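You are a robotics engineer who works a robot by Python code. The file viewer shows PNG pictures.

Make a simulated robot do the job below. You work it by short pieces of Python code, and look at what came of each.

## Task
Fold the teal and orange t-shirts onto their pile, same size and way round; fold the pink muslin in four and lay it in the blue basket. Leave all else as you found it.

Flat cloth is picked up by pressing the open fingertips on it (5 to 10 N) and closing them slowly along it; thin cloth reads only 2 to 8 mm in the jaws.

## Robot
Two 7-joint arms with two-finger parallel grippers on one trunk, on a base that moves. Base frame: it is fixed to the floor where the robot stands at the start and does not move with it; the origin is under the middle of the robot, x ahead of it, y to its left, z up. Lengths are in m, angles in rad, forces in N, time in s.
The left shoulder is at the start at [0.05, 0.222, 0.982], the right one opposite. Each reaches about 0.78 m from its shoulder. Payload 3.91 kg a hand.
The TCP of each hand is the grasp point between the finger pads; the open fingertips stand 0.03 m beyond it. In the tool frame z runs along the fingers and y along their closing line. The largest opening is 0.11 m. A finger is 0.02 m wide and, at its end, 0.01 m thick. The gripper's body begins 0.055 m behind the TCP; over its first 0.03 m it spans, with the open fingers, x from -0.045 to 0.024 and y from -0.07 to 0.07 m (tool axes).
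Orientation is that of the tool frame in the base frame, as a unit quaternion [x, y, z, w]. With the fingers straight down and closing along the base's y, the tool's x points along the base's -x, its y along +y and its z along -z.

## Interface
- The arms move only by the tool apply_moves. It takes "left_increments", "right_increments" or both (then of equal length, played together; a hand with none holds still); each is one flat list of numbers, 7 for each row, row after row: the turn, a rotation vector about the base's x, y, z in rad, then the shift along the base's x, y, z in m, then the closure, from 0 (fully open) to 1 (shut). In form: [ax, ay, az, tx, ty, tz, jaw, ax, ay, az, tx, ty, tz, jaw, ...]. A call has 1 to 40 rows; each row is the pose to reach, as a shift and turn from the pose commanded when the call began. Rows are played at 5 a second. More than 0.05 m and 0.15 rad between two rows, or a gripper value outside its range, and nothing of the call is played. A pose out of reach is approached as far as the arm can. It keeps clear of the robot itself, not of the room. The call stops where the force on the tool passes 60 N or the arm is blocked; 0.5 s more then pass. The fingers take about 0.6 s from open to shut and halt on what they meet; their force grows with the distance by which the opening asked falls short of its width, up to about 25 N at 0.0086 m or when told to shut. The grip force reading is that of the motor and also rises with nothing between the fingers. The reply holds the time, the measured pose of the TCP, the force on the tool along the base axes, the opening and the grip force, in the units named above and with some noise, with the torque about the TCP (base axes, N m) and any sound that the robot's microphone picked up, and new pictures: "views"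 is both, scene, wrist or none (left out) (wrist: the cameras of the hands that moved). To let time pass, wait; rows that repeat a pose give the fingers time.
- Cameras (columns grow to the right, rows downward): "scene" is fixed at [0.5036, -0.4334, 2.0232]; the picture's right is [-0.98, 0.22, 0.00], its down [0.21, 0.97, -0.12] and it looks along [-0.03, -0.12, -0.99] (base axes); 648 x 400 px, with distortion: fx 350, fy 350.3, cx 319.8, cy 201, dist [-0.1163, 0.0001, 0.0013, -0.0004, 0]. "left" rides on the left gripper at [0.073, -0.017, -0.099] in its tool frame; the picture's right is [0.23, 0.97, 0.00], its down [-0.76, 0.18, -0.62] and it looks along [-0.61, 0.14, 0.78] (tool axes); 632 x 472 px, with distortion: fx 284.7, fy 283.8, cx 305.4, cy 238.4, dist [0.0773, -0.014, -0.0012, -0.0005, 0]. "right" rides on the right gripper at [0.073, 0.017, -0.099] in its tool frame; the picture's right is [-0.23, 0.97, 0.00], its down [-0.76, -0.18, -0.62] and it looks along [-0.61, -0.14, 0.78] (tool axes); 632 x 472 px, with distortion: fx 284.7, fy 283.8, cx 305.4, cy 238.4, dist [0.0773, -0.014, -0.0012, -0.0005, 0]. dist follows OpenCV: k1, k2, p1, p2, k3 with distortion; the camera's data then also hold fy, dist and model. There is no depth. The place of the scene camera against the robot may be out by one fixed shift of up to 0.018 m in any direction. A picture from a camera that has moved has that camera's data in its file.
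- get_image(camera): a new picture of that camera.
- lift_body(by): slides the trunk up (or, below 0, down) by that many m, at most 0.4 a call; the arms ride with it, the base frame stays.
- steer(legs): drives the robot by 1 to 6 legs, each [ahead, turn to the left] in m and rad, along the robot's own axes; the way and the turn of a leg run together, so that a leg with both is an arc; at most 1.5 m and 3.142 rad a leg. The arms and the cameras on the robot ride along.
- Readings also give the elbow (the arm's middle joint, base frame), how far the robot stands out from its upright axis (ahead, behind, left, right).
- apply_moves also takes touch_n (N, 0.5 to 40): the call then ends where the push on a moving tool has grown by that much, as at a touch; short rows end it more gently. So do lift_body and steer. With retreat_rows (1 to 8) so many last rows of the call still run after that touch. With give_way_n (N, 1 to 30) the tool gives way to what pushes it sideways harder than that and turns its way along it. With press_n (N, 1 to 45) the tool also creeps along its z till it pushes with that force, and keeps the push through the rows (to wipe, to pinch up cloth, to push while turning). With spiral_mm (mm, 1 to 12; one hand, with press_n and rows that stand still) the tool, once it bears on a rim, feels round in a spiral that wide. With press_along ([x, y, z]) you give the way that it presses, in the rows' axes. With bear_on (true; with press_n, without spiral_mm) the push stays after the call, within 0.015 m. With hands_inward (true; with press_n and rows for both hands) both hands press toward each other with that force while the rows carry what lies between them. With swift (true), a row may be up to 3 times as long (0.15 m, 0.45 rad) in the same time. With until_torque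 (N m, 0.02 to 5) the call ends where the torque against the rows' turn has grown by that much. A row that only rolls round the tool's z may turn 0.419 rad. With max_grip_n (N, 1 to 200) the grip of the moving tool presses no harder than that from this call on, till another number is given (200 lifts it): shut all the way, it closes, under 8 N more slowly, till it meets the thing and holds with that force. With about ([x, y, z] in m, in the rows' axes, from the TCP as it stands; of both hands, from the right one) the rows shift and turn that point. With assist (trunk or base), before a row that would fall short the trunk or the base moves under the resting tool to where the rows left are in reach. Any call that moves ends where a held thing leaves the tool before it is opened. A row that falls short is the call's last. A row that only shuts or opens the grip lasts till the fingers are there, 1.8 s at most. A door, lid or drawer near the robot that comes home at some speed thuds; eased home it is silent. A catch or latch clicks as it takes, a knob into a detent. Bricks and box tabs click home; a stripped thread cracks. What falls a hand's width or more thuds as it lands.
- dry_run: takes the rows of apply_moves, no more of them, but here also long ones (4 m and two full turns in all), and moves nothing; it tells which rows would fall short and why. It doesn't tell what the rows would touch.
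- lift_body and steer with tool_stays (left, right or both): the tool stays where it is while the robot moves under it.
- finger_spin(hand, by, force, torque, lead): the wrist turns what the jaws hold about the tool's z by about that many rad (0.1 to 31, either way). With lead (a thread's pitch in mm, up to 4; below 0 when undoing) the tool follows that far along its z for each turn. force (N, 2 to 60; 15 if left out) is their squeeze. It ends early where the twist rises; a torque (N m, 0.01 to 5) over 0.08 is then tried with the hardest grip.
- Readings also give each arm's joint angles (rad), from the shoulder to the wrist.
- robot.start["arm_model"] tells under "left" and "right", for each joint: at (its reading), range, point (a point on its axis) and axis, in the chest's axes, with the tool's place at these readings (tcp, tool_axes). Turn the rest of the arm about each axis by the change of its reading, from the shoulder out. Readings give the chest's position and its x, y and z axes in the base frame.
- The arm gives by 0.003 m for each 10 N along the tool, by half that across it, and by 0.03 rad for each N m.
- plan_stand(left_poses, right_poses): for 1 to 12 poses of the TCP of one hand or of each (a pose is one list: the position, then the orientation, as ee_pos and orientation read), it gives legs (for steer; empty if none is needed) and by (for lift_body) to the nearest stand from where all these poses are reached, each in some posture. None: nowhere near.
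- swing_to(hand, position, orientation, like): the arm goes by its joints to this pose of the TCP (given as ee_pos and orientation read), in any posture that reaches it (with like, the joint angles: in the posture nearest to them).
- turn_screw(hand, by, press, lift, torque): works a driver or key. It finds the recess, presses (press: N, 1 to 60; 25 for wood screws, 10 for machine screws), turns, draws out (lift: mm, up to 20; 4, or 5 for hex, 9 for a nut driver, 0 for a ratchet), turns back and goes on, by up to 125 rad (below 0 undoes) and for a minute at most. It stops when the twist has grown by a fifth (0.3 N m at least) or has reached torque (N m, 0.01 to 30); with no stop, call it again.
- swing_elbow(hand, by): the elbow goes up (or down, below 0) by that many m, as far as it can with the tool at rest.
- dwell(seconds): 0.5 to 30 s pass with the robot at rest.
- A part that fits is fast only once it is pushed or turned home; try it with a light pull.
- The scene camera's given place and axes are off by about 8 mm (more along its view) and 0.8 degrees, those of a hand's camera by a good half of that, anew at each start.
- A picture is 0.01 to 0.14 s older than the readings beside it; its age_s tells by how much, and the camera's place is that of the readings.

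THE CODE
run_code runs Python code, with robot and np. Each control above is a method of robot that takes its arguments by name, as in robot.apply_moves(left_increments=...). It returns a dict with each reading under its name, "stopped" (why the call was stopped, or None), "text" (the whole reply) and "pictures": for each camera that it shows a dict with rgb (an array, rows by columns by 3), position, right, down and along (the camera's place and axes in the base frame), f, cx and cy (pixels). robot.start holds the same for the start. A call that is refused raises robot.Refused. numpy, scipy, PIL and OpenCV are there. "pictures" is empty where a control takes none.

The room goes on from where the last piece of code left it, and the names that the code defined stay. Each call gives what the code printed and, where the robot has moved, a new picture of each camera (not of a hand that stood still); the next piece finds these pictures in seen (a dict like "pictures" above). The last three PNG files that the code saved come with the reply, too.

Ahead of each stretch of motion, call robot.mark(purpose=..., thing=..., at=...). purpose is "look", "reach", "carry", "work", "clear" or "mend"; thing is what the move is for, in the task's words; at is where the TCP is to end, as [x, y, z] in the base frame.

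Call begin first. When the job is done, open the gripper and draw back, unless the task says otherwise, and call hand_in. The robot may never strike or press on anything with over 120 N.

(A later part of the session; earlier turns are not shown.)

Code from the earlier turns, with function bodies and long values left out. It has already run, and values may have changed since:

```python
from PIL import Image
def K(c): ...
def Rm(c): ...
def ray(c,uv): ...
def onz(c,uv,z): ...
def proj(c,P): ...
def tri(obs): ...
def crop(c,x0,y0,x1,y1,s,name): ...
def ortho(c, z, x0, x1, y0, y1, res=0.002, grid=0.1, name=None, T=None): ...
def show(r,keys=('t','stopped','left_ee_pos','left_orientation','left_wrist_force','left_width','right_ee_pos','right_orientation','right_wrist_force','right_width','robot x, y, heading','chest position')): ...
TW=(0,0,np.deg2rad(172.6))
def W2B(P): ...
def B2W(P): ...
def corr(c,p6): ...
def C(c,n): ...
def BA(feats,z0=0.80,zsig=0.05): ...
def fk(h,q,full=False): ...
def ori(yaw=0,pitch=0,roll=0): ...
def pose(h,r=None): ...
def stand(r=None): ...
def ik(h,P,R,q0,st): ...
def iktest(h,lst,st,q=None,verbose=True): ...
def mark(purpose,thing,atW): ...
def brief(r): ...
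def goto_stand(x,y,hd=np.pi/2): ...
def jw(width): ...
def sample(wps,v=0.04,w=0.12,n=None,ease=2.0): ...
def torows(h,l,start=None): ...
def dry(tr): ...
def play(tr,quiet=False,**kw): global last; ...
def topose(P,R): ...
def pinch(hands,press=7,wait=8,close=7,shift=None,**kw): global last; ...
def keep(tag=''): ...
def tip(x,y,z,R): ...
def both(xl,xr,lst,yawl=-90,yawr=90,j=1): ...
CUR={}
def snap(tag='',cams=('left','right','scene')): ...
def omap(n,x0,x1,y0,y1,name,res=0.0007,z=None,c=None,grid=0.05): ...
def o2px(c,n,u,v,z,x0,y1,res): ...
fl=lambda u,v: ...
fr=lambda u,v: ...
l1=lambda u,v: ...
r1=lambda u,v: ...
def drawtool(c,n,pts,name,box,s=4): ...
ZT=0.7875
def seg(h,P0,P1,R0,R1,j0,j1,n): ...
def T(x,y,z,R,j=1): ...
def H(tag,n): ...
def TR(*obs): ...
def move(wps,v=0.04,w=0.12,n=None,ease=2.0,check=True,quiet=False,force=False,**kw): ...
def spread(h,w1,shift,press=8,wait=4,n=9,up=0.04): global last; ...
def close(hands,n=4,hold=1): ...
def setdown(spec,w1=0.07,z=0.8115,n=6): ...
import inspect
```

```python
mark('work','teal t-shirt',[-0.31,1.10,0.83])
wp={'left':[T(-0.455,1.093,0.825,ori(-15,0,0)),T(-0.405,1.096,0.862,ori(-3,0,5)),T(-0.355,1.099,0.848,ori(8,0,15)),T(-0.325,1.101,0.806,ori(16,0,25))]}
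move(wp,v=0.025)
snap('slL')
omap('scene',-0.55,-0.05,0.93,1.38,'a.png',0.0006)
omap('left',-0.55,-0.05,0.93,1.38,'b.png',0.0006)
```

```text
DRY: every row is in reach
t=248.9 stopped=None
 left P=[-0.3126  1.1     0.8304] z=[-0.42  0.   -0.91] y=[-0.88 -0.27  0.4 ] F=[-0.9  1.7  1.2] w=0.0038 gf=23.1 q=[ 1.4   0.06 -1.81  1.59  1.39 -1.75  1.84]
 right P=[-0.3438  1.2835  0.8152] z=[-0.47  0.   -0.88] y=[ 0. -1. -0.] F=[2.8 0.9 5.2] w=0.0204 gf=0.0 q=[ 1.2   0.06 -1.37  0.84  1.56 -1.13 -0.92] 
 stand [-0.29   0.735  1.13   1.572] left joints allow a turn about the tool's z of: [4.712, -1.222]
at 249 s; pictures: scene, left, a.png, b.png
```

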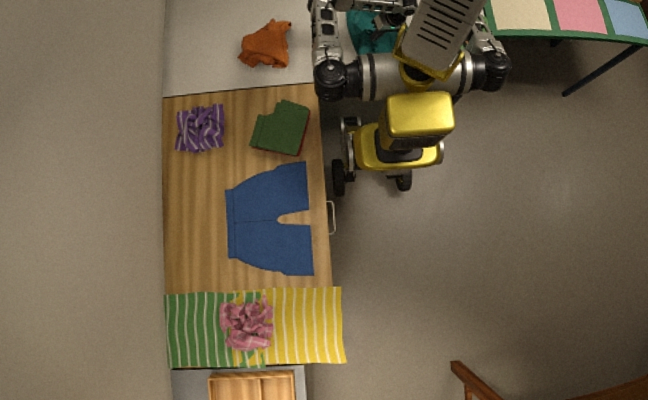

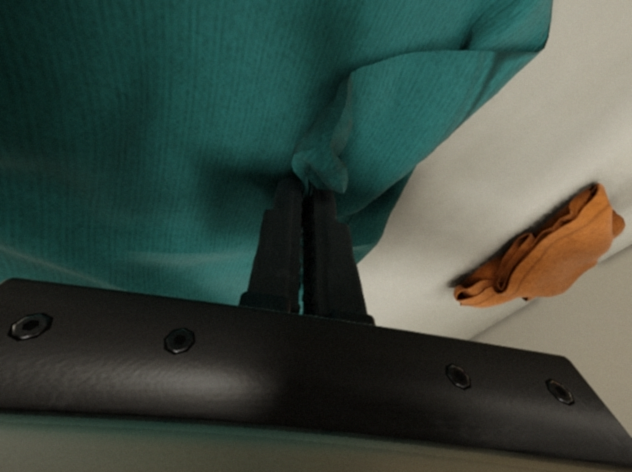

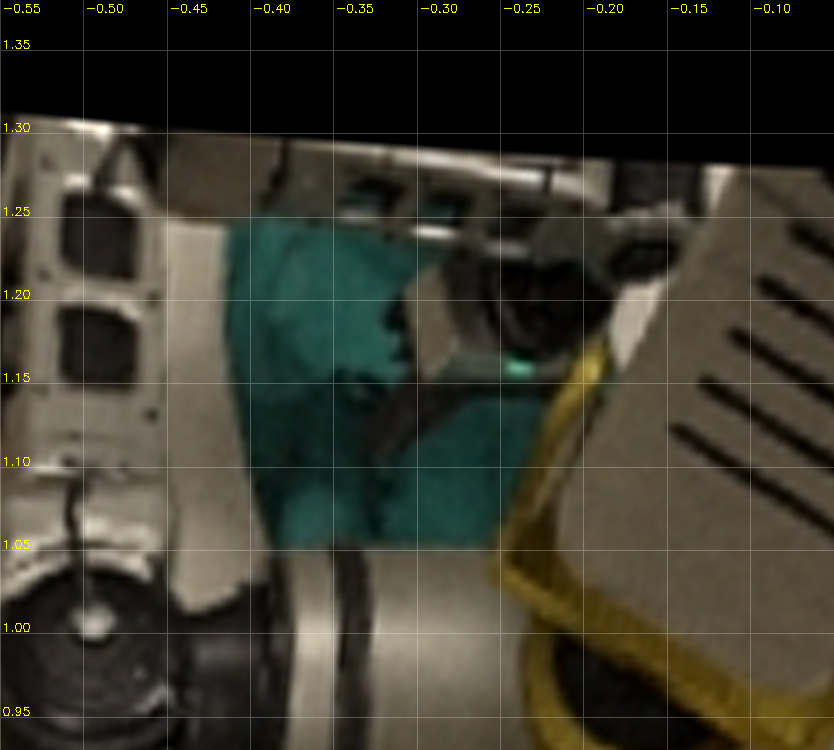

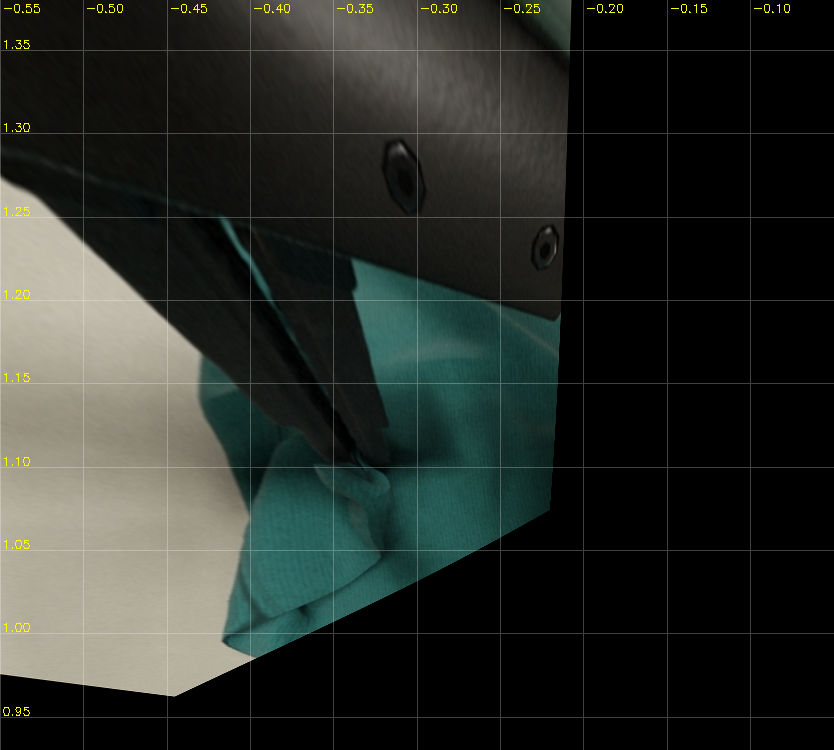

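```python
Image.fromarray(CUR['right']['rgb']).resize((1264,944),Image.LANCZOS).save('a.png')
crop(CUR['left'],200,0,632,330,2.5,'b.png')
```

```text
at 249 s; pictures: a.png, b.png
```

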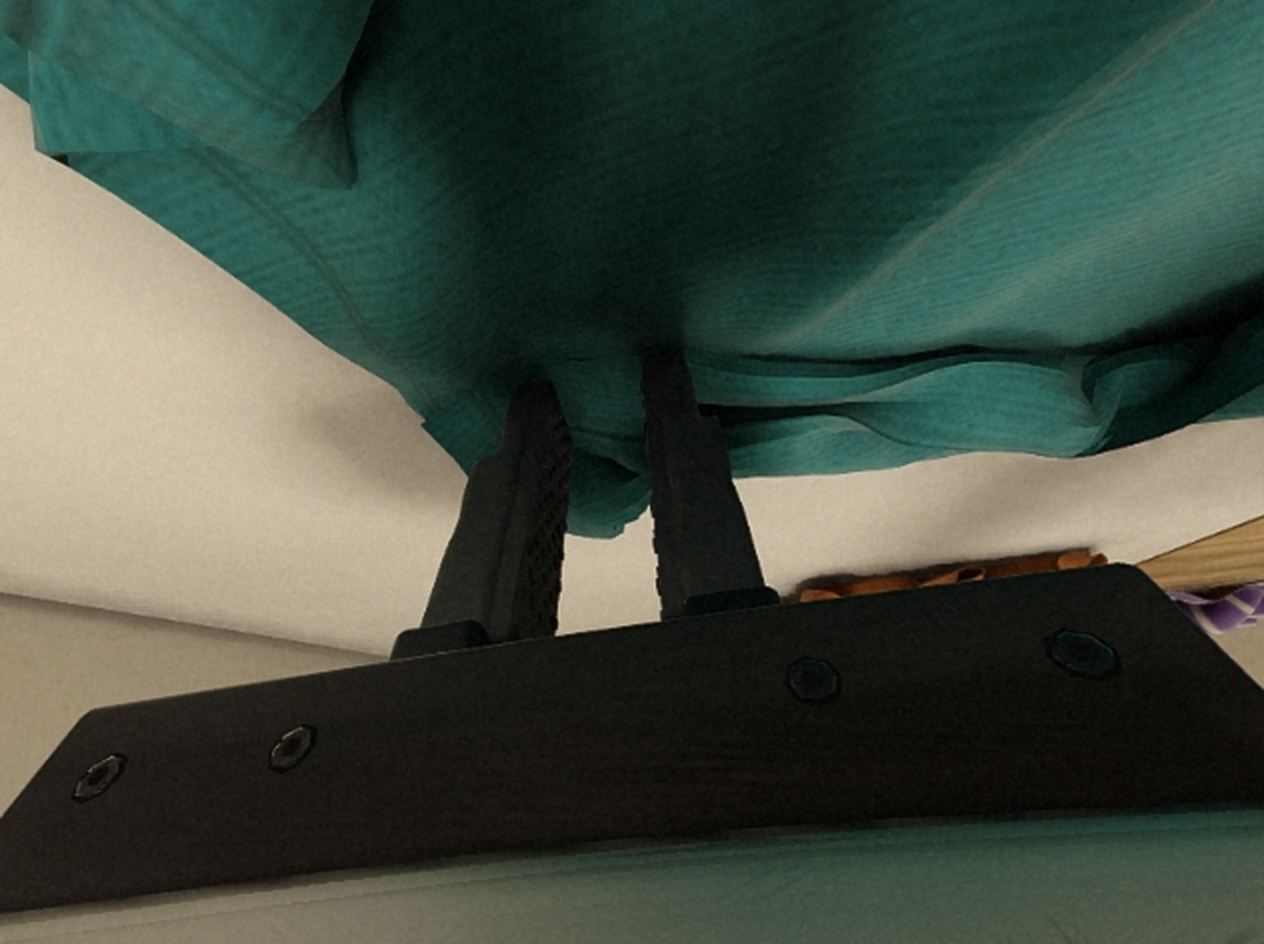

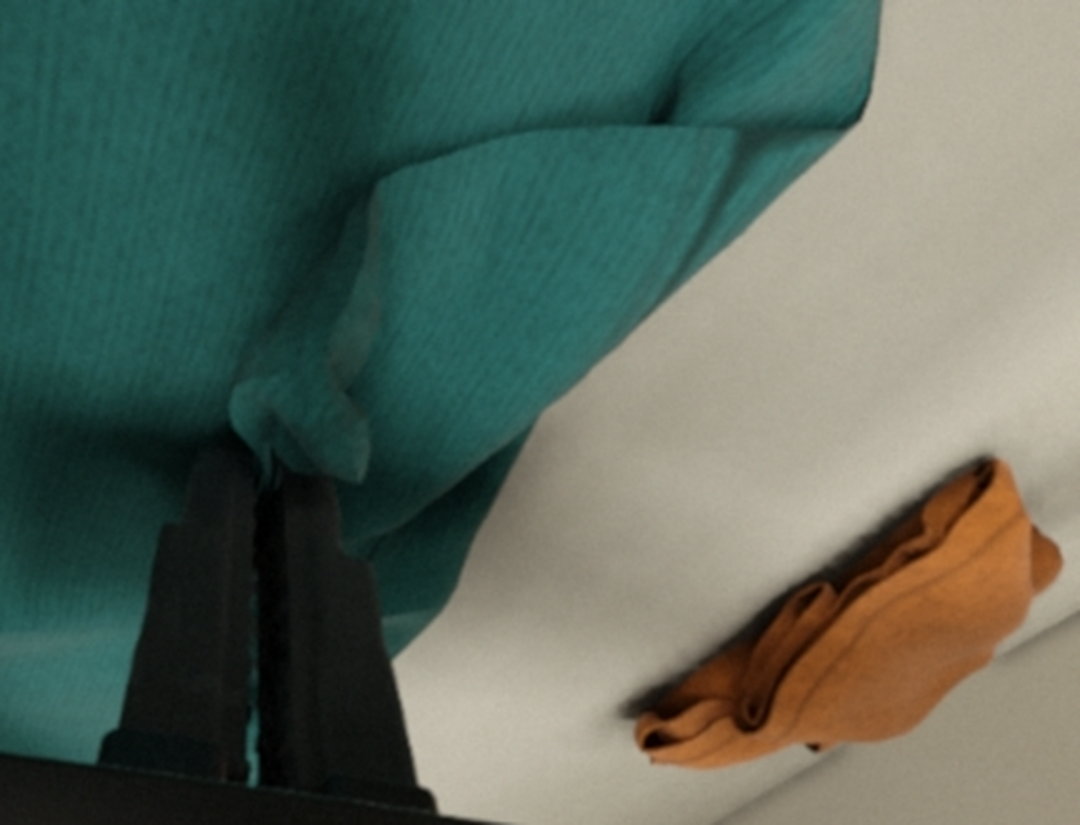

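```python
mark('clear','teal t-shirt',[-0.30,1.10,0.90])
R1=ori(16,0,25)
tr={'left':seg('left',pose('left')[0],tip(-0.315,1.102,0.802,R1),R1,R1,1,1,2)+seg('left',tip(-0.315,1.102,0.802,R1),tip(-0.302,1.104,0.812,R1),R1,R1,1,jw(0.036),4)}
play(tr,quiet=True)
mark('reach','teal t-shirt',[-0.13,1.115,0.90])
Pr,Rr=pose('right')
wp={'left':[T(-0.297,1.105,0.86,ori(14,0,20),jw(0.04)),T(-0.34,1.13,0.92,ori(5,0,8),jw(0.04)),T(-0.38,1.19,0.94,ori(0,0,0),jw(0.04))],
    'right':[(Pr+[0.012,0,0.04],Rr,jw(0.025)),T(-0.24,1.22,0.88,ori(58,0,13),jw(0.05)),T(-0.13,1.125,0.87,ori(30,0,0),jw(0.055))]}
move(wp,v=0.035)
snap('slL2')
omap('scene',-0.55,-0.05,0.93,1.38,'a.png',0.0006)
omap('left',-0.55,-0.05,0.93,1.38,'b.png',0.0006)
omap('right',-0.55,-0.05,0.93,1.38,'c.png',0.0006)
```

```text
DRY: every row is in reach
t=253.6 stopped=None
 left P=[-0.3798  1.1895  0.9699] z=[ 0.  0. -1.] y=[-1. -0. -0.] F=[ 1.2 -0.9 -0.2] w=0.0393 gf=0.2 q=[ 1.59  0.49 -1.49  1.65  1.59 -1.65  1.16]
 right P=[-0.1294  1.1243  0.8989] z=[ 0.    0.01 -1.  ] y=[-0.87 -0.5  -0.  ] F=[0.  0.6 0.2] w=0.0552 gf=0.1 q=[ 1.4   0.81 -1.5   2.02  1.43 -1.57  0.69] 
 stand [-0.29   0.735  1.128  1.572] left joints allow a turn about the tool's z of: [4.014, -1.745] right joints allow a turn about the tool's z of: [2.269, -3.665]
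at 254 s; pictures: scene, right, left, a.png, b.png, c.png
```

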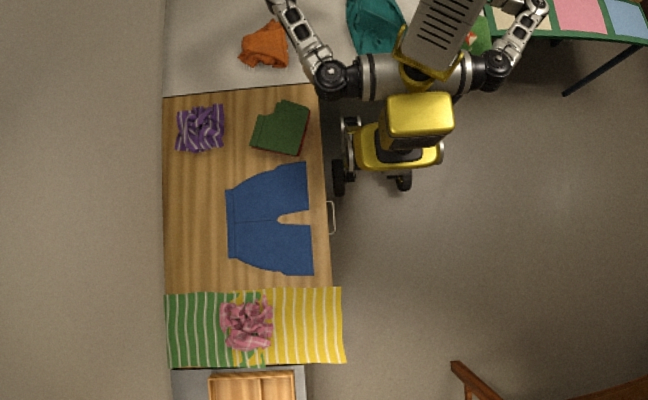

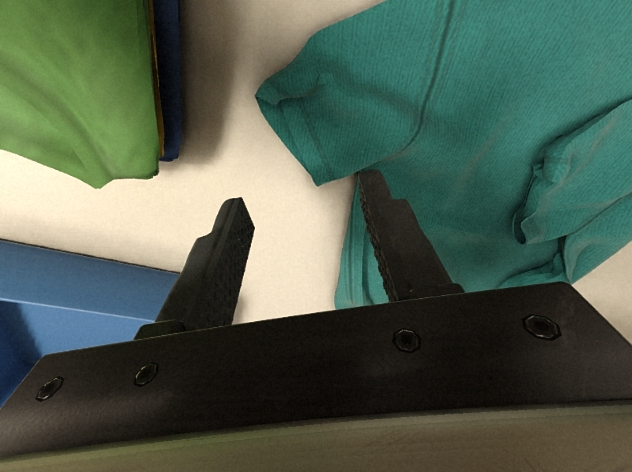

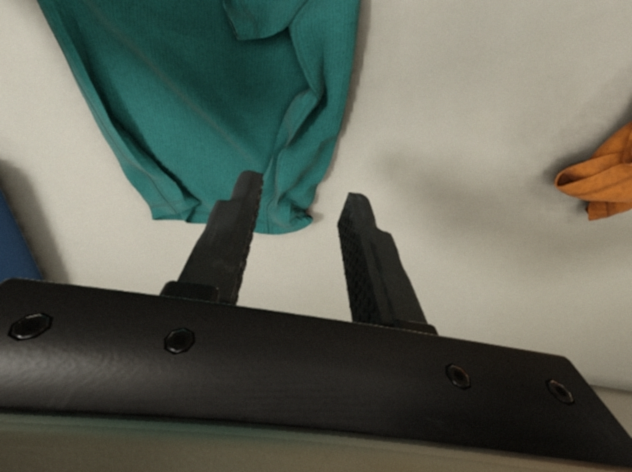

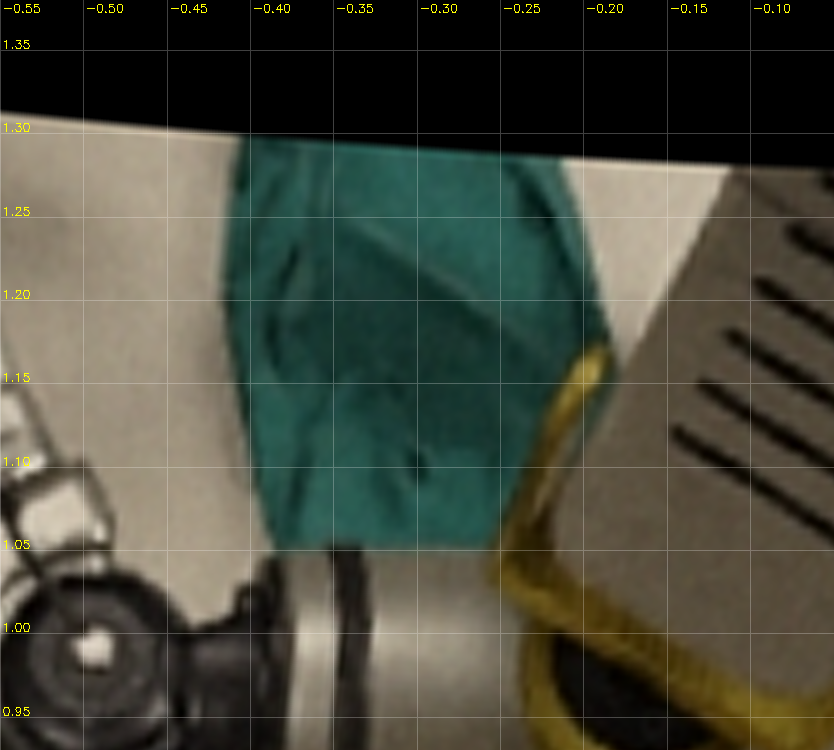

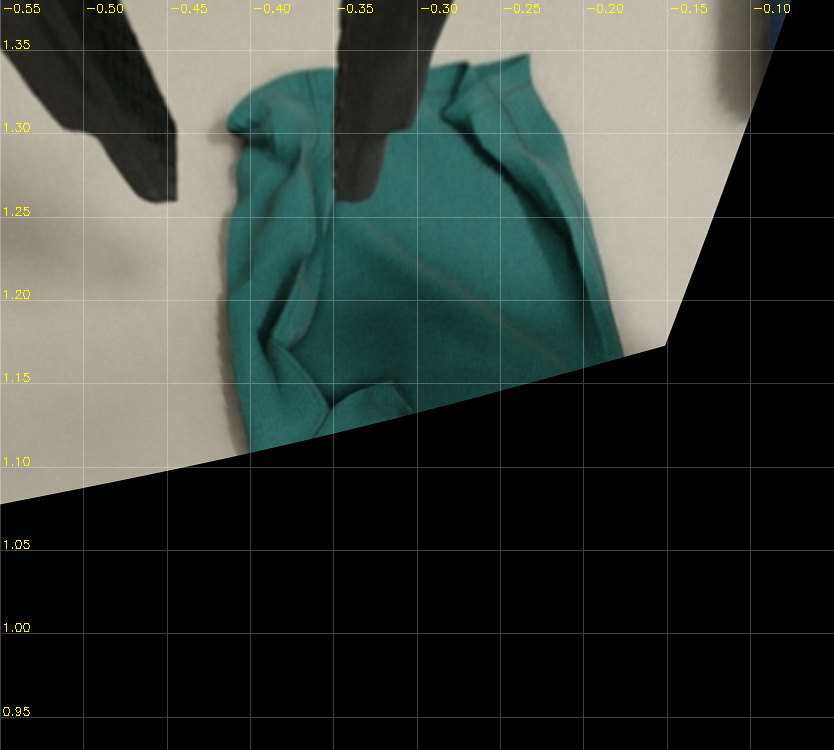

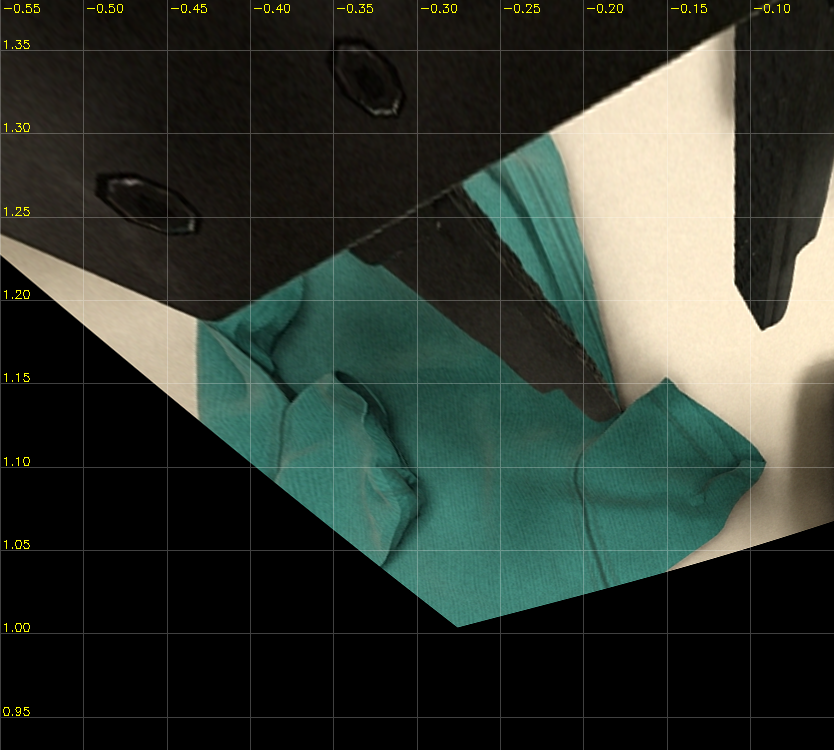

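```python
mark('reach','teal t-shirt',[-0.232,1.25,0.87])
wp={'left':[T(-0.30,1.225,0.90,ori(10,0,0),jw(0.05)),T(-0.235,1.252,0.85,ori(20,0,0),jw(0.06))],
    'right':[T(-0.13,1.124,0.85,ori(30,0,0),jw(0.053)),T(-0.131,1.123,0.825,ori(30,0,0),jw(0.052))]}
move(wp,v=0.035)
snap('slR0')
omap('left',-0.45,-0.05,1.05,1.40,'b.png',0.0005)
omap('right',-0.45,-0.05,1.0,1.35,'c.png',0.0005)
```

```text
DRY: every row is in reach
t=255.7 stopped=None
 left P=[-0.2346  1.2522  0.8799] z=[-0.01  0.   -1.  ] y=[-0.94 -0.34  0.01] F=[0.4 0.2 0.6] w=0.0594 gf=0.0 q=[ 1.45 -0.11 -1.59  0.87  1.48 -1.5   1.33]
 right P=[-0.1313  1.1237  0.8546] z=[-0.01 -0.   -1.  ] y=[-0.87 -0.5   0.01] F=[-0.8  0.9  2.3] w=0.0523 gf=0.1 q=[ 1.31  0.79 -1.55  1.98  1.34 -1.49  0.67] 
 stand [-0.29   0.735  1.129  1.572] left joints allow a turn about the tool's z of: [4.189, -1.571] right joints allow a turn about the tool's z of: [2.443, -3.665]
at 256 s; pictures: scene, right, left, b.png, c.png
```

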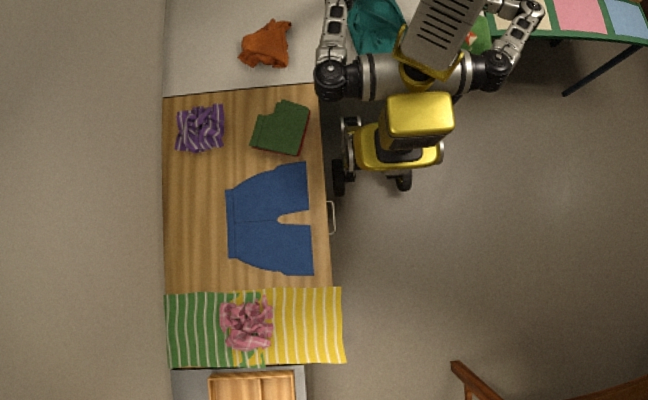

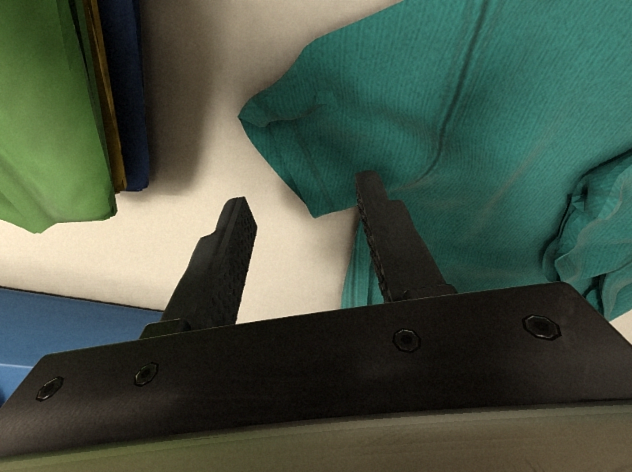

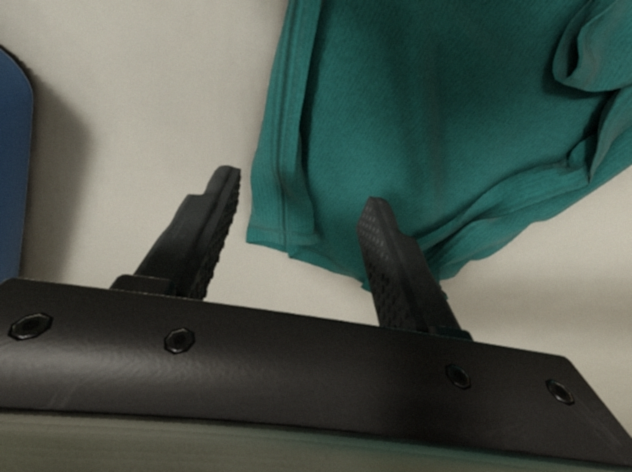

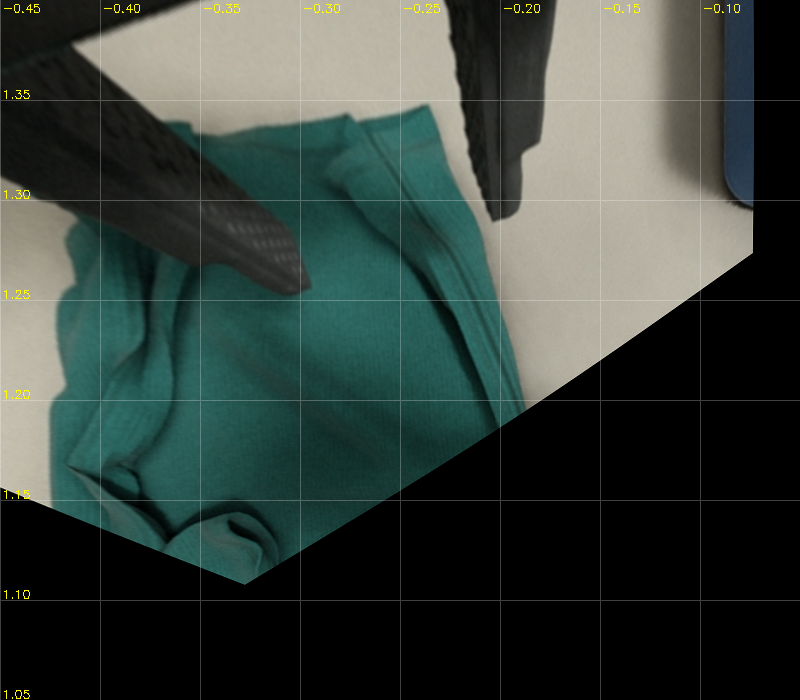

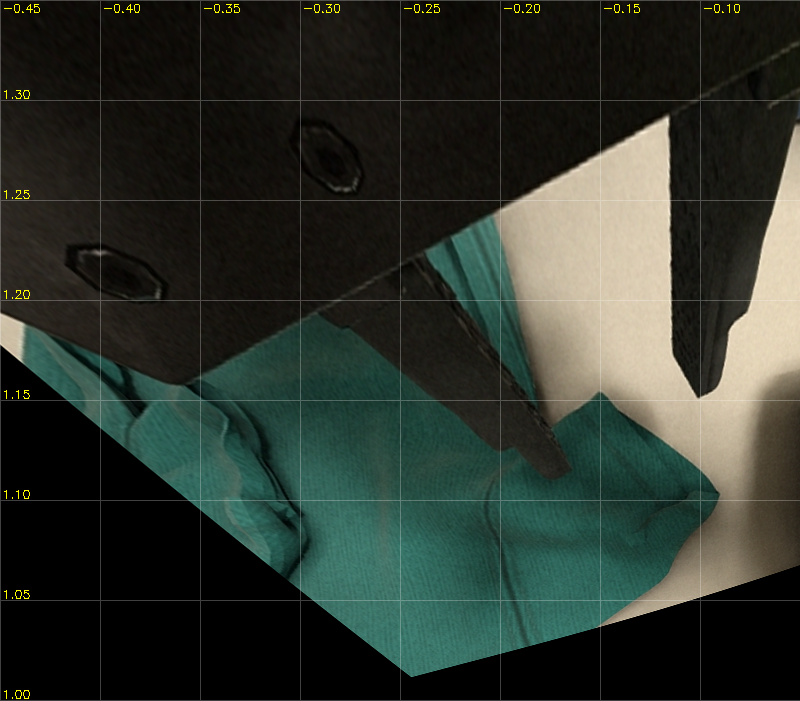

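```python
mark('reach','teal t-shirt',[-0.131,1.123,0.812])
wp={'left':[T(-0.222,1.243,0.82,ori(20,0,0),jw(0.058)),T(-0.219,1.241,0.793,ori(20,0,0),jw(0.056))],
    'right':[T(-0.131,1.123,0.80,ori(30,0,0),jw(0.052)),T(-0.131,1.123,0.781,ori(30,0,0),jw(0.052))]}
move(wp,v=0.02)
pinch(['right'],press=7,wait=3,close=7,shift={'right':[-0.017*0.866,-0.017*0.5,0]})
close(['left'],n=4)
snap('slR1')
```

```text
DRY: every row is in reach
t=257.2 stopped=None
 left P=[-0.2199  1.241   0.8233] z=[ 0.   -0.01 -1.  ] y=[-0.94 -0.34  0.  ] F=[-0.1  0.3  1.7] w=0.0565 gf=0.1 q=[ 1.34 -0.17 -1.62  0.79  1.42 -1.41  1.32]
 right P=[-0.1317  1.1227  0.8124] z=[ 0. -0. -1.] y=[-0.87 -0.5   0.  ] F=[1.1 0.9 5. ] w=0.0523 gf=0.2 q=[ 1.23  0.77 -1.59  1.93  1.25 -1.42  0.66] 
 stand [-0.29   0.735  1.129  1.572] left joints allow a turn about the tool's z of: [4.189, -1.745] right joints allow a turn about the tool's z of: [2.443, -3.665]
t=259.6 stopped=None
 left P=[-0.2197  1.2408  0.8233] z=[ 0.   -0.01 -1.  ] y=[-0.94 -0.34  0.  ] F=[-0.   0.3  1.6] w=0.0565 gf=0.1 q=[ 1.34 -0.17 -1.62  0.79  1.42 -1.41  1.32]
 right P=[-0.1456  1.1154  0.8123] z=[ 0.    0.01 -1.  ] y=[-0.86 -0.5  -0.01] F=[2.2 2.7 6.2] w=0.0038 gf=24.7 q=[ 1.22  0.74 -1.59  1.96  1.23 -1.43  0.72] 
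 stand [-0.29   0.735  1.129  1.572] right joints allow a turn about the tool's z of: [2.618, -3.665]
t=261.8 stopped=None
 left P=[-0.2192  1.2409  0.8232] z=[ 0.   -0.01 -1.  ] y=[-0.94 -0.34 -0.  ] F=[-0.5  0.5  1.1] w=0.0025 gf=25.1 q=[ 1.34 -0.17 -1.62  0.79  1.42 -1.41  1.32]
 right P=[-0.1457  1.1153  0.8123] z=[ 0.    0.01 -1.  ] y=[-0.86 -0.5  -0.01] F=[2.5 2.7 6.5] w=0.0038 gf=25.8 q=[ 1.22  0.74 -1.59  1.96  1.23 -1.43  0.72] 
 stand [-0.29   0.735  1.129  1.572] left joints allow a turn about the tool's z of: [4.189, -1.745]
at 262 s; pictures: scene, right, left
```

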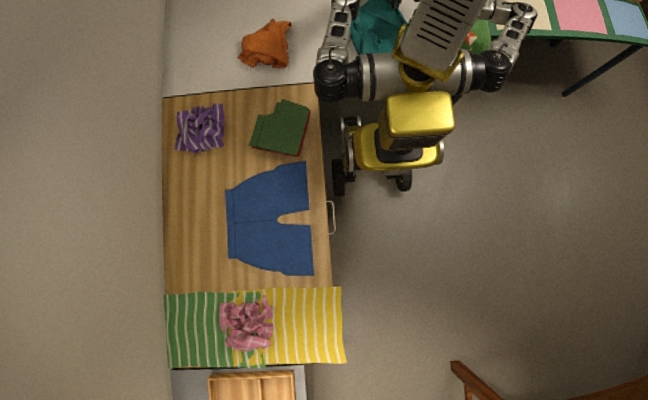

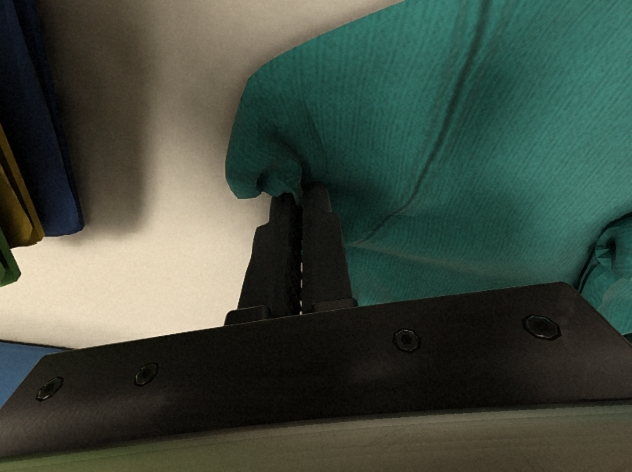

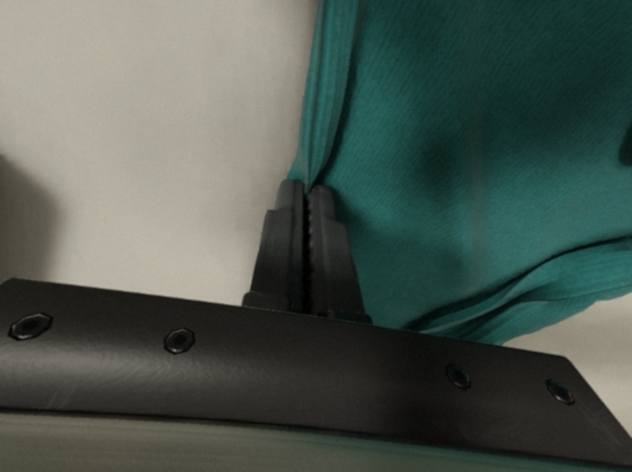

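```python
mark('work','teal t-shirt',[-0.31,1.10,0.83])
wp={'left':[T(-0.226,1.24,0.810,ori(17,0,0)),T(-0.248,1.239,0.822,ori(10,0,-5)),T(-0.27,1.238,0.816,ori(4,0,-12)),T(-0.283,1.237,0.804,ori(0,0,-20))],
    'right':[T(-0.16,1.113,0.825,ori(24,2,0)),T(-0.213,1.108,0.860,ori(10,5,-5)),T(-0.263,1.103,0.846,ori(-4,8,-15)),T(-0.296,1.100,0.806,ori(-14,8,-25))]}
move(wp,v=0.025)
snap('slR2')
omap('left',-0.45,-0.05,1.05,1.40,'b.png',0.0005)
omap('right',-0.45,-0.05,0.95,1.3,'c.png',0.0005)
omap('scene',-0.55,-0.05,0.93,1.38,'a.png',0.0006)
```

```text
DRY: every row is in reach
t=264.7 stopped=None
 left P=[-0.2936  1.2371  0.832 ] z=[ 0.34  0.   -0.94] y=[-0.94 -0.   -0.34] F=[0.5 0.1 1.3] w=0.0025 gf=25.5 q=[ 1.27  0.31 -1.5   1.29  1.51 -1.18  0.93]
 right P=[-0.3096  1.0949  0.8305] z=[ 0.42  0.12 -0.9 ] y=[-0.88  0.29 -0.37] F=[-0.1  0.8  1.7] w=0.0038 gf=25.2 q=[ 1.41 -0.08 -1.84  1.54  1.33 -1.76  1.94] 
 stand [-0.29   0.735  1.129  1.572] left joints allow a turn about the tool's z of: [3.84, -2.094] right joints allow a turn about the tool's z of: [1.047, -4.887]
at 265 s; pictures: scene, right, left, b.png, c.png, a.png
```

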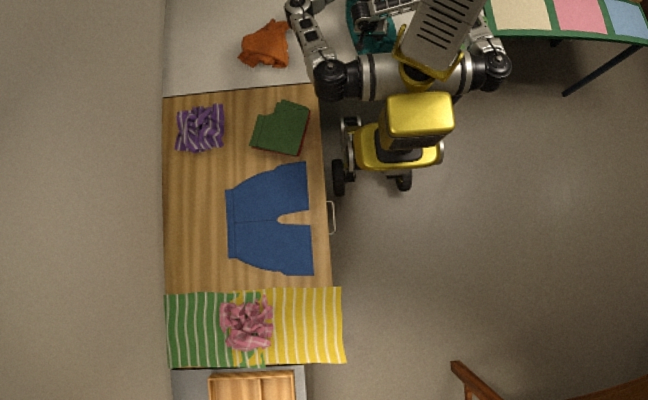

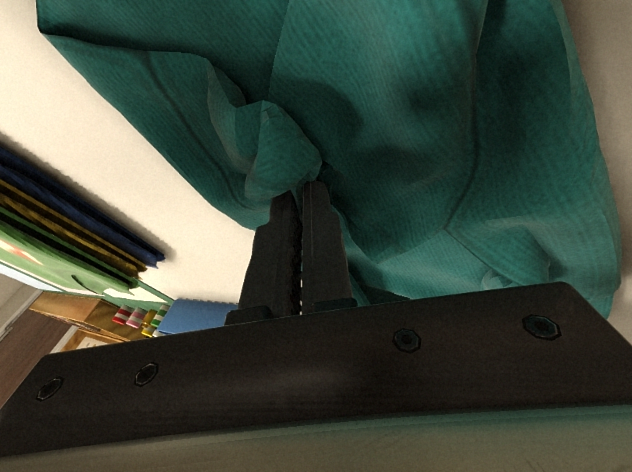

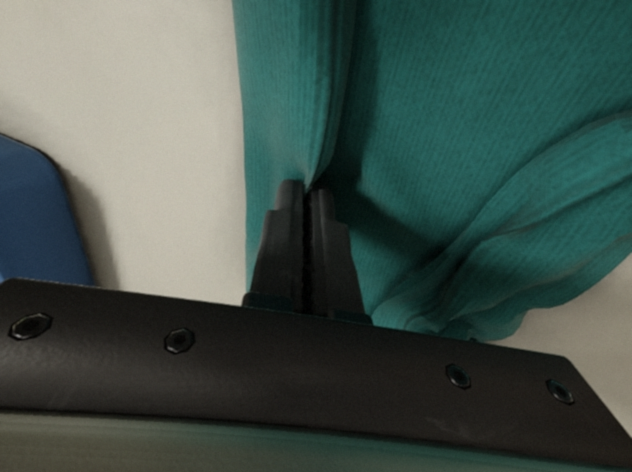

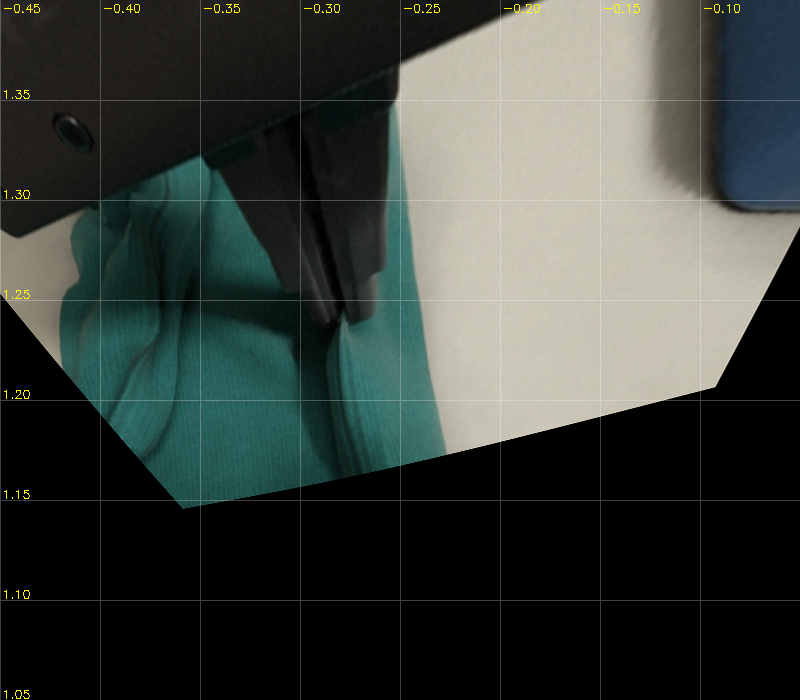

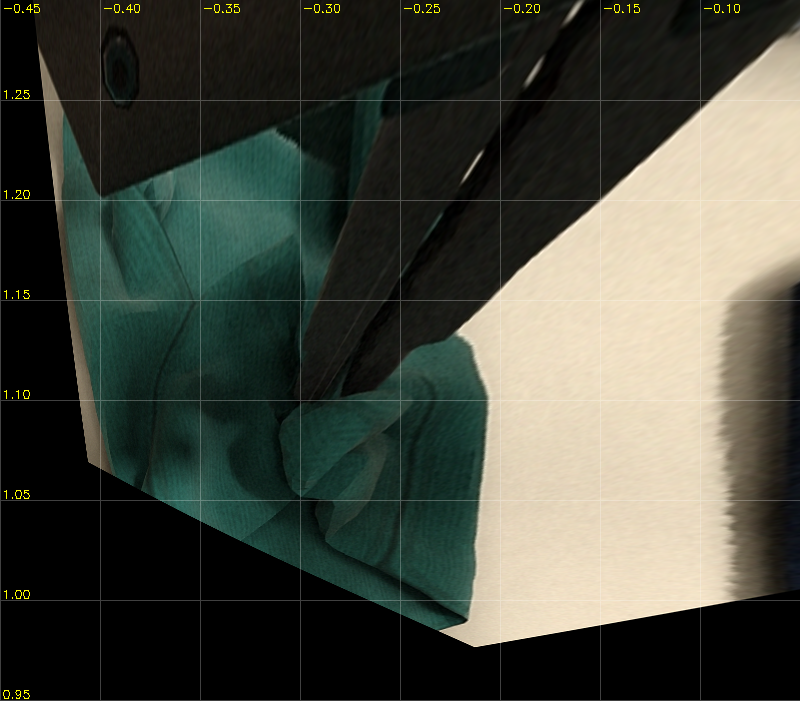

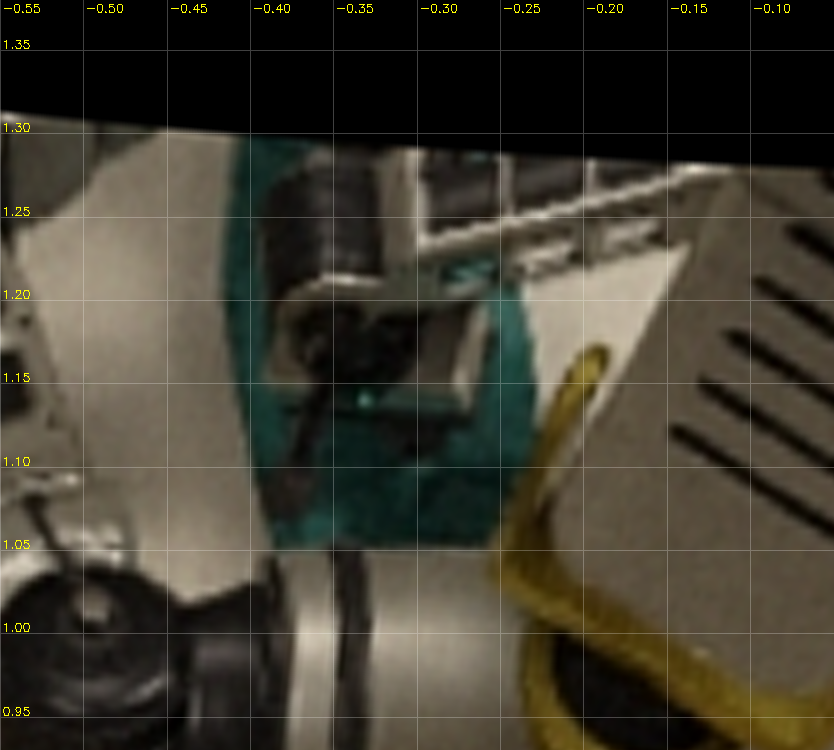

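```python
mark('clear','teal t-shirt',[-0.32,1.10,0.90])
RL=ori(0,0,-20); RR=ori(-14,8,-25)
tr={'left':seg('left',pose('left')[0],tip(-0.291,1.237,0.800,RL),RL,RL,1,1,2)+seg('left',tip(-0.291,1.237,0.800,RL),tip(-0.302,1.237,0.809,RL),RL,RL,1,jw(0.034),4),
    'right':seg('right',pose('right')[0],tip(-0.311,1.101,0.809,RR),RR,RR,1,1,2)+seg('right',tip(-0.311,1.101,0.809,RR),tip(-0.324,1.102,0.819,RR),RR,RR,1,jw(0.036),4)}
play(tr,quiet=True)
mark('reach','teal t-shirt',[-0.325,1.31,0.88])
wp={'left':[T(-0.308,1.237,0.85,ori(-3,0,-18),jw(0.04)),T(-0.38,1.235,0.93,ori(-45,0,-14),jw(0.05)),T(-0.40,1.24,0.94,ori(-85,0,-10),jw(0.056))],
    'right':[T(-0.328,1.102,0.86,ori(-10,6,-20),jw(0.04)),T(-0.26,1.11,0.94,ori(40,2,-3),jw(0.05)),T(-0.24,1.15,0.95,ori(95,0,10),jw(0.056))]}
move(wp,v=0.04,w=0.135)
snap('strip')
omap('left',-0.50,-0.10,0.95,1.40,'b.png',0.0005)
omap('right',-0.50,-0.10,0.95,1.40,'c.png',0.0005)
omap('scene',-0.50,-0.10,0.95,1.40,'a.png',0.0005)
```

```text
DRY: every row is in reach
t=270.2 stopped=None
 left P=[-0.4054  1.2393  0.9692] z=[ 0.18  0.   -0.98] y=[-0.09  1.   -0.01] F=[ 1.  -0.5  0.6] w=0.0556 gf=0.1 q=[ 1.52  0.55 -1.4   1.47  1.62 -1.56 -0.57]
 right P=[-0.2356  1.1499  0.9789] z=[-0.17 -0.   -0.98] y=[ 0.09 -1.   -0.01] F=[-0.1 -0.6  1.2] w=0.0554 gf=0.1 q=[ 1.53  0.53 -1.4   1.82  1.62 -1.55 -0.36] 
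 stand [-0.29   0.735  1.13   1.572] left joints allow a turn about the tool's z of: [2.443, -3.491] right joints allow a turn about the tool's z of: [3.316, -2.618]
at 270 s; pictures: scene, right, left, b.png, c.png, a.png
```

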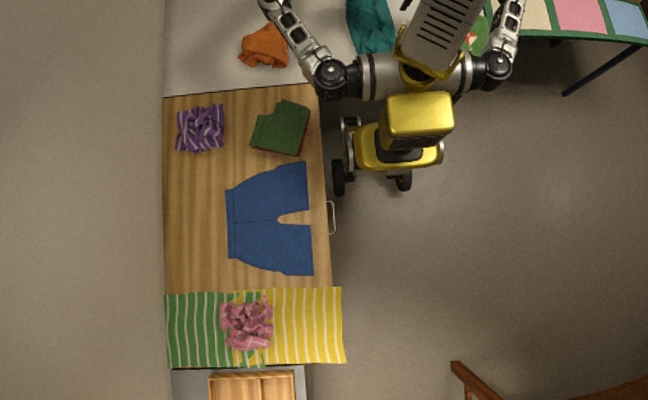

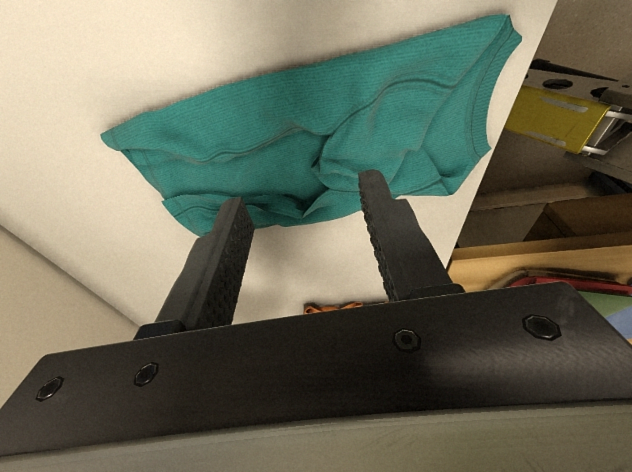

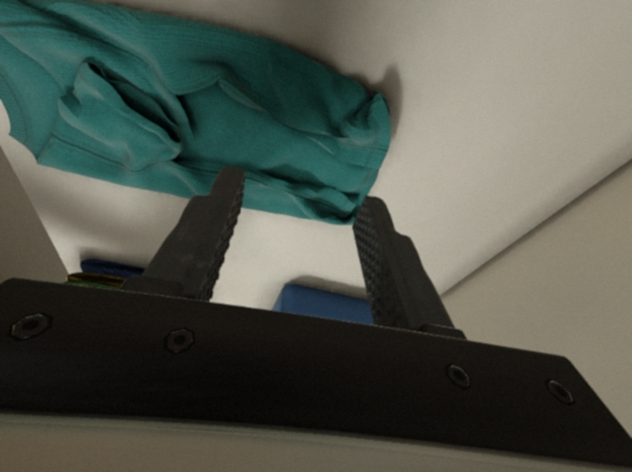

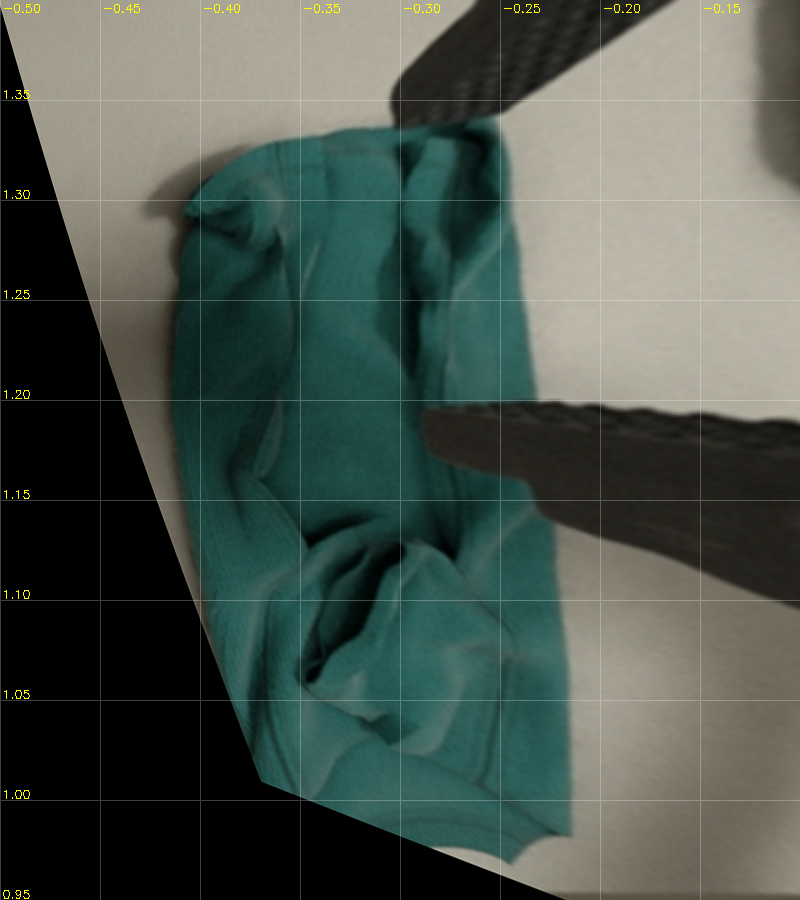

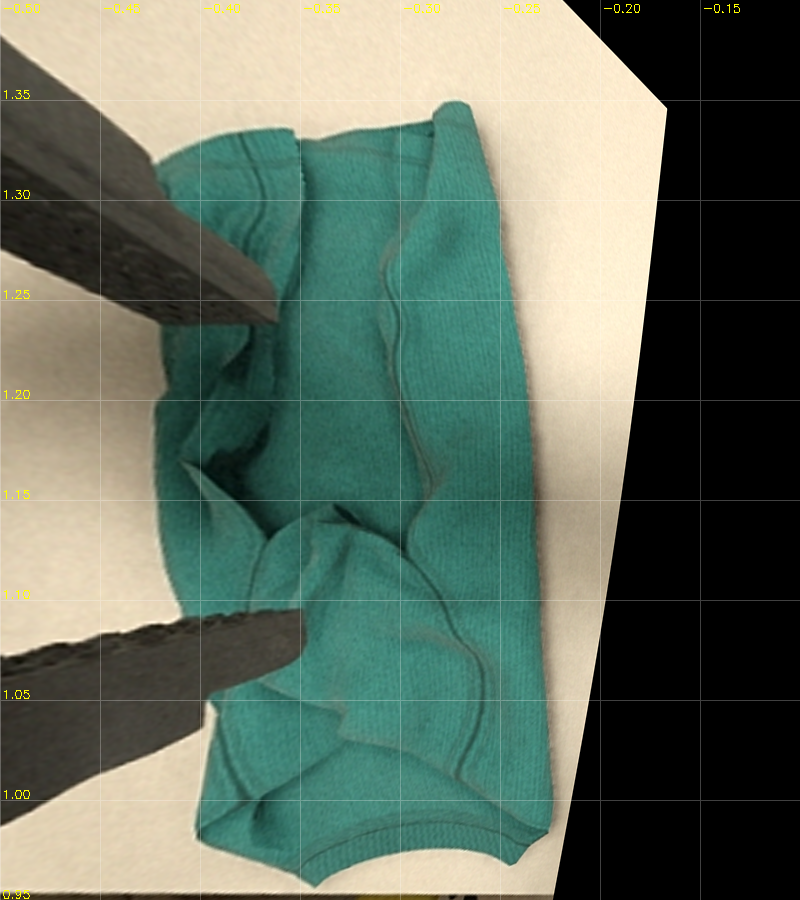

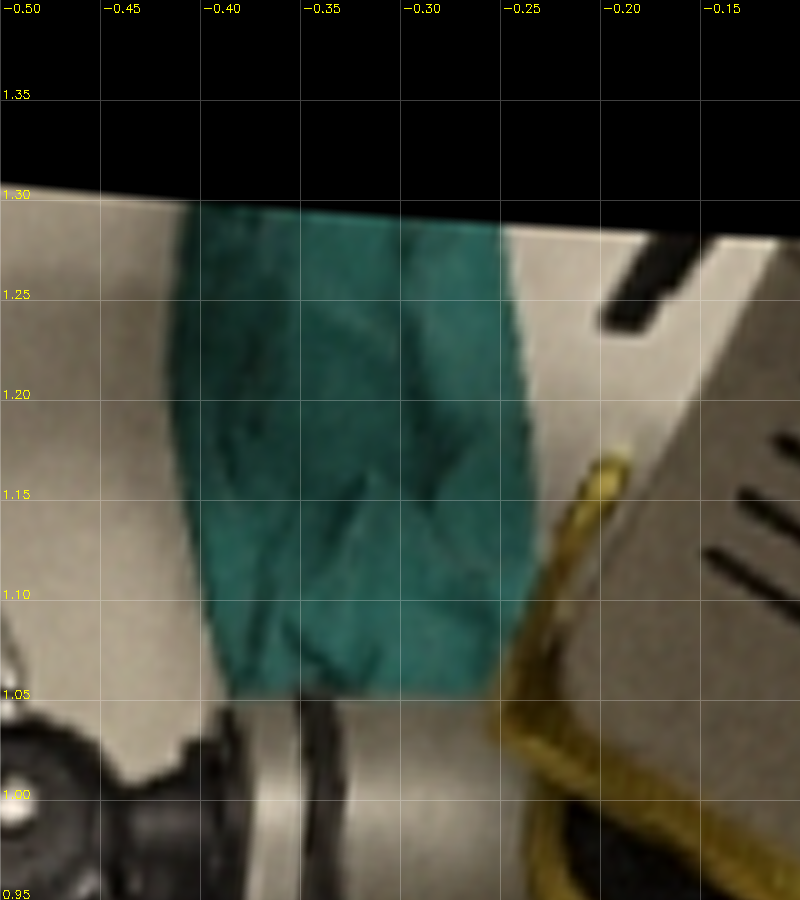

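```python
def HP(xl,yl,xr,yr,z,p,j=1,ro=11,yw=6):
    return T(xl,yl,z,ori(-90+yw,p,-ro),j),T(xr,yr,z,ori(90+yw,p,ro),j)
def HW(lst):
    a=[HP(*x) for x in lst]; return {'left':[x[0] for x in a],'right':[x[1] for x in a]}
J=jw(0.058)
lst=[(-0.372,1.316,-0.276,1.325,0.84,0,J),(-0.372,1.316,-0.276,1.325,0.785,0,J),(-0.37,1.28,-0.274,1.29,0.85,5),(-0.365,1.17,-0.269,1.18,0.90,10),(-0.357,1.08,-0.261,1.09,0.87,12),(-0.353,1.036,-0.257,1.045,0.825,12)]
wp=HW(lst)
tr=sample(wp,v=0.045); print(len(tr['left'])); r=dry(tr)
for h in wp: iktest(h,[(a,b) for a,b,c in wp[h]],stand())
```

```text
19
DRY: every row is in reach
left [-0.378  1.316  0.869] q [ 1.39  0.25 -1.46  0.89  1.55 -1.39 -0.85] err 0.000 0.00 elbow [-0.57  1.07  1.08]
left [-0.378  1.316  0.814] q [ 1.3   0.21 -1.48  0.8   1.52 -1.3  -0.91] err 0.000 0.00 elbow [-0.56  1.07  1.05]
left [-0.376  1.277  0.879] q [ 1.38  0.43 -1.48  1.3   1.46 -1.33 -0.62] err 0.000 0.00 elbow [-0.62  1.06  1.08]
left [-0.371  1.165  0.929] q [ 1.44  0.65 -1.47  1.94  1.37 -1.39 -0.19] err 0.000 0.00 elbow [-0.68  1.03  1.1 ]
left [-0.363  1.074  0.899] q [ 1.35  0.69 -1.54  2.29  1.16 -1.41  0.12] err 0.000 0.00 elbow [-0.69  1.02  1.08]
left [-0.359  1.03   0.854] q [ 1.23  0.67 -1.66  2.38  0.94 -1.4   0.25] err 0.000 0.00 elbow [-0.68  1.02  1.05]
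right [-0.27   1.325  0.869] q [ 1.4   0.01 -1.47  0.63  1.56 -1.38 -1.08] err 0.000 0.00 elbow [-0.08  1.08  1.08]
right [-0.27   1.325  0.814] q [ 1.32 -0.06 -1.49  0.46  1.54 -1.29 -1.18] err 0.000 0.00 elbow [-0.11  1.07  1.06]
right [-0.268  1.287  0.879] q [ 1.4   0.23 -1.51  1.12  1.47 -1.32 -0.8 ] err 0.000 0.00 elbow [-0.02  1.08  1.08]
right [-0.263  1.175  0.929] q [ 1.47  0.47 -1.51  1.82  1.36 -1.38 -0.34] err 0.000 0.00 elbow [0.05 1.06 1.1 ]
right [-0.255  1.084  0.899] q [ 1.4   0.55 -1.58  2.19  1.17 -1.4  -0.03] err 0.000 0.00 elbow [0.07 1.05 1.08]
right [-0.251  1.039  0.854] q [ 1.29  0.55 -1.69  2.3   0.97 -1.39  0.1 ] err 0.000 0.00 elbow [0.07 1.04 1.05]
at 270 s; pictures: scene
```

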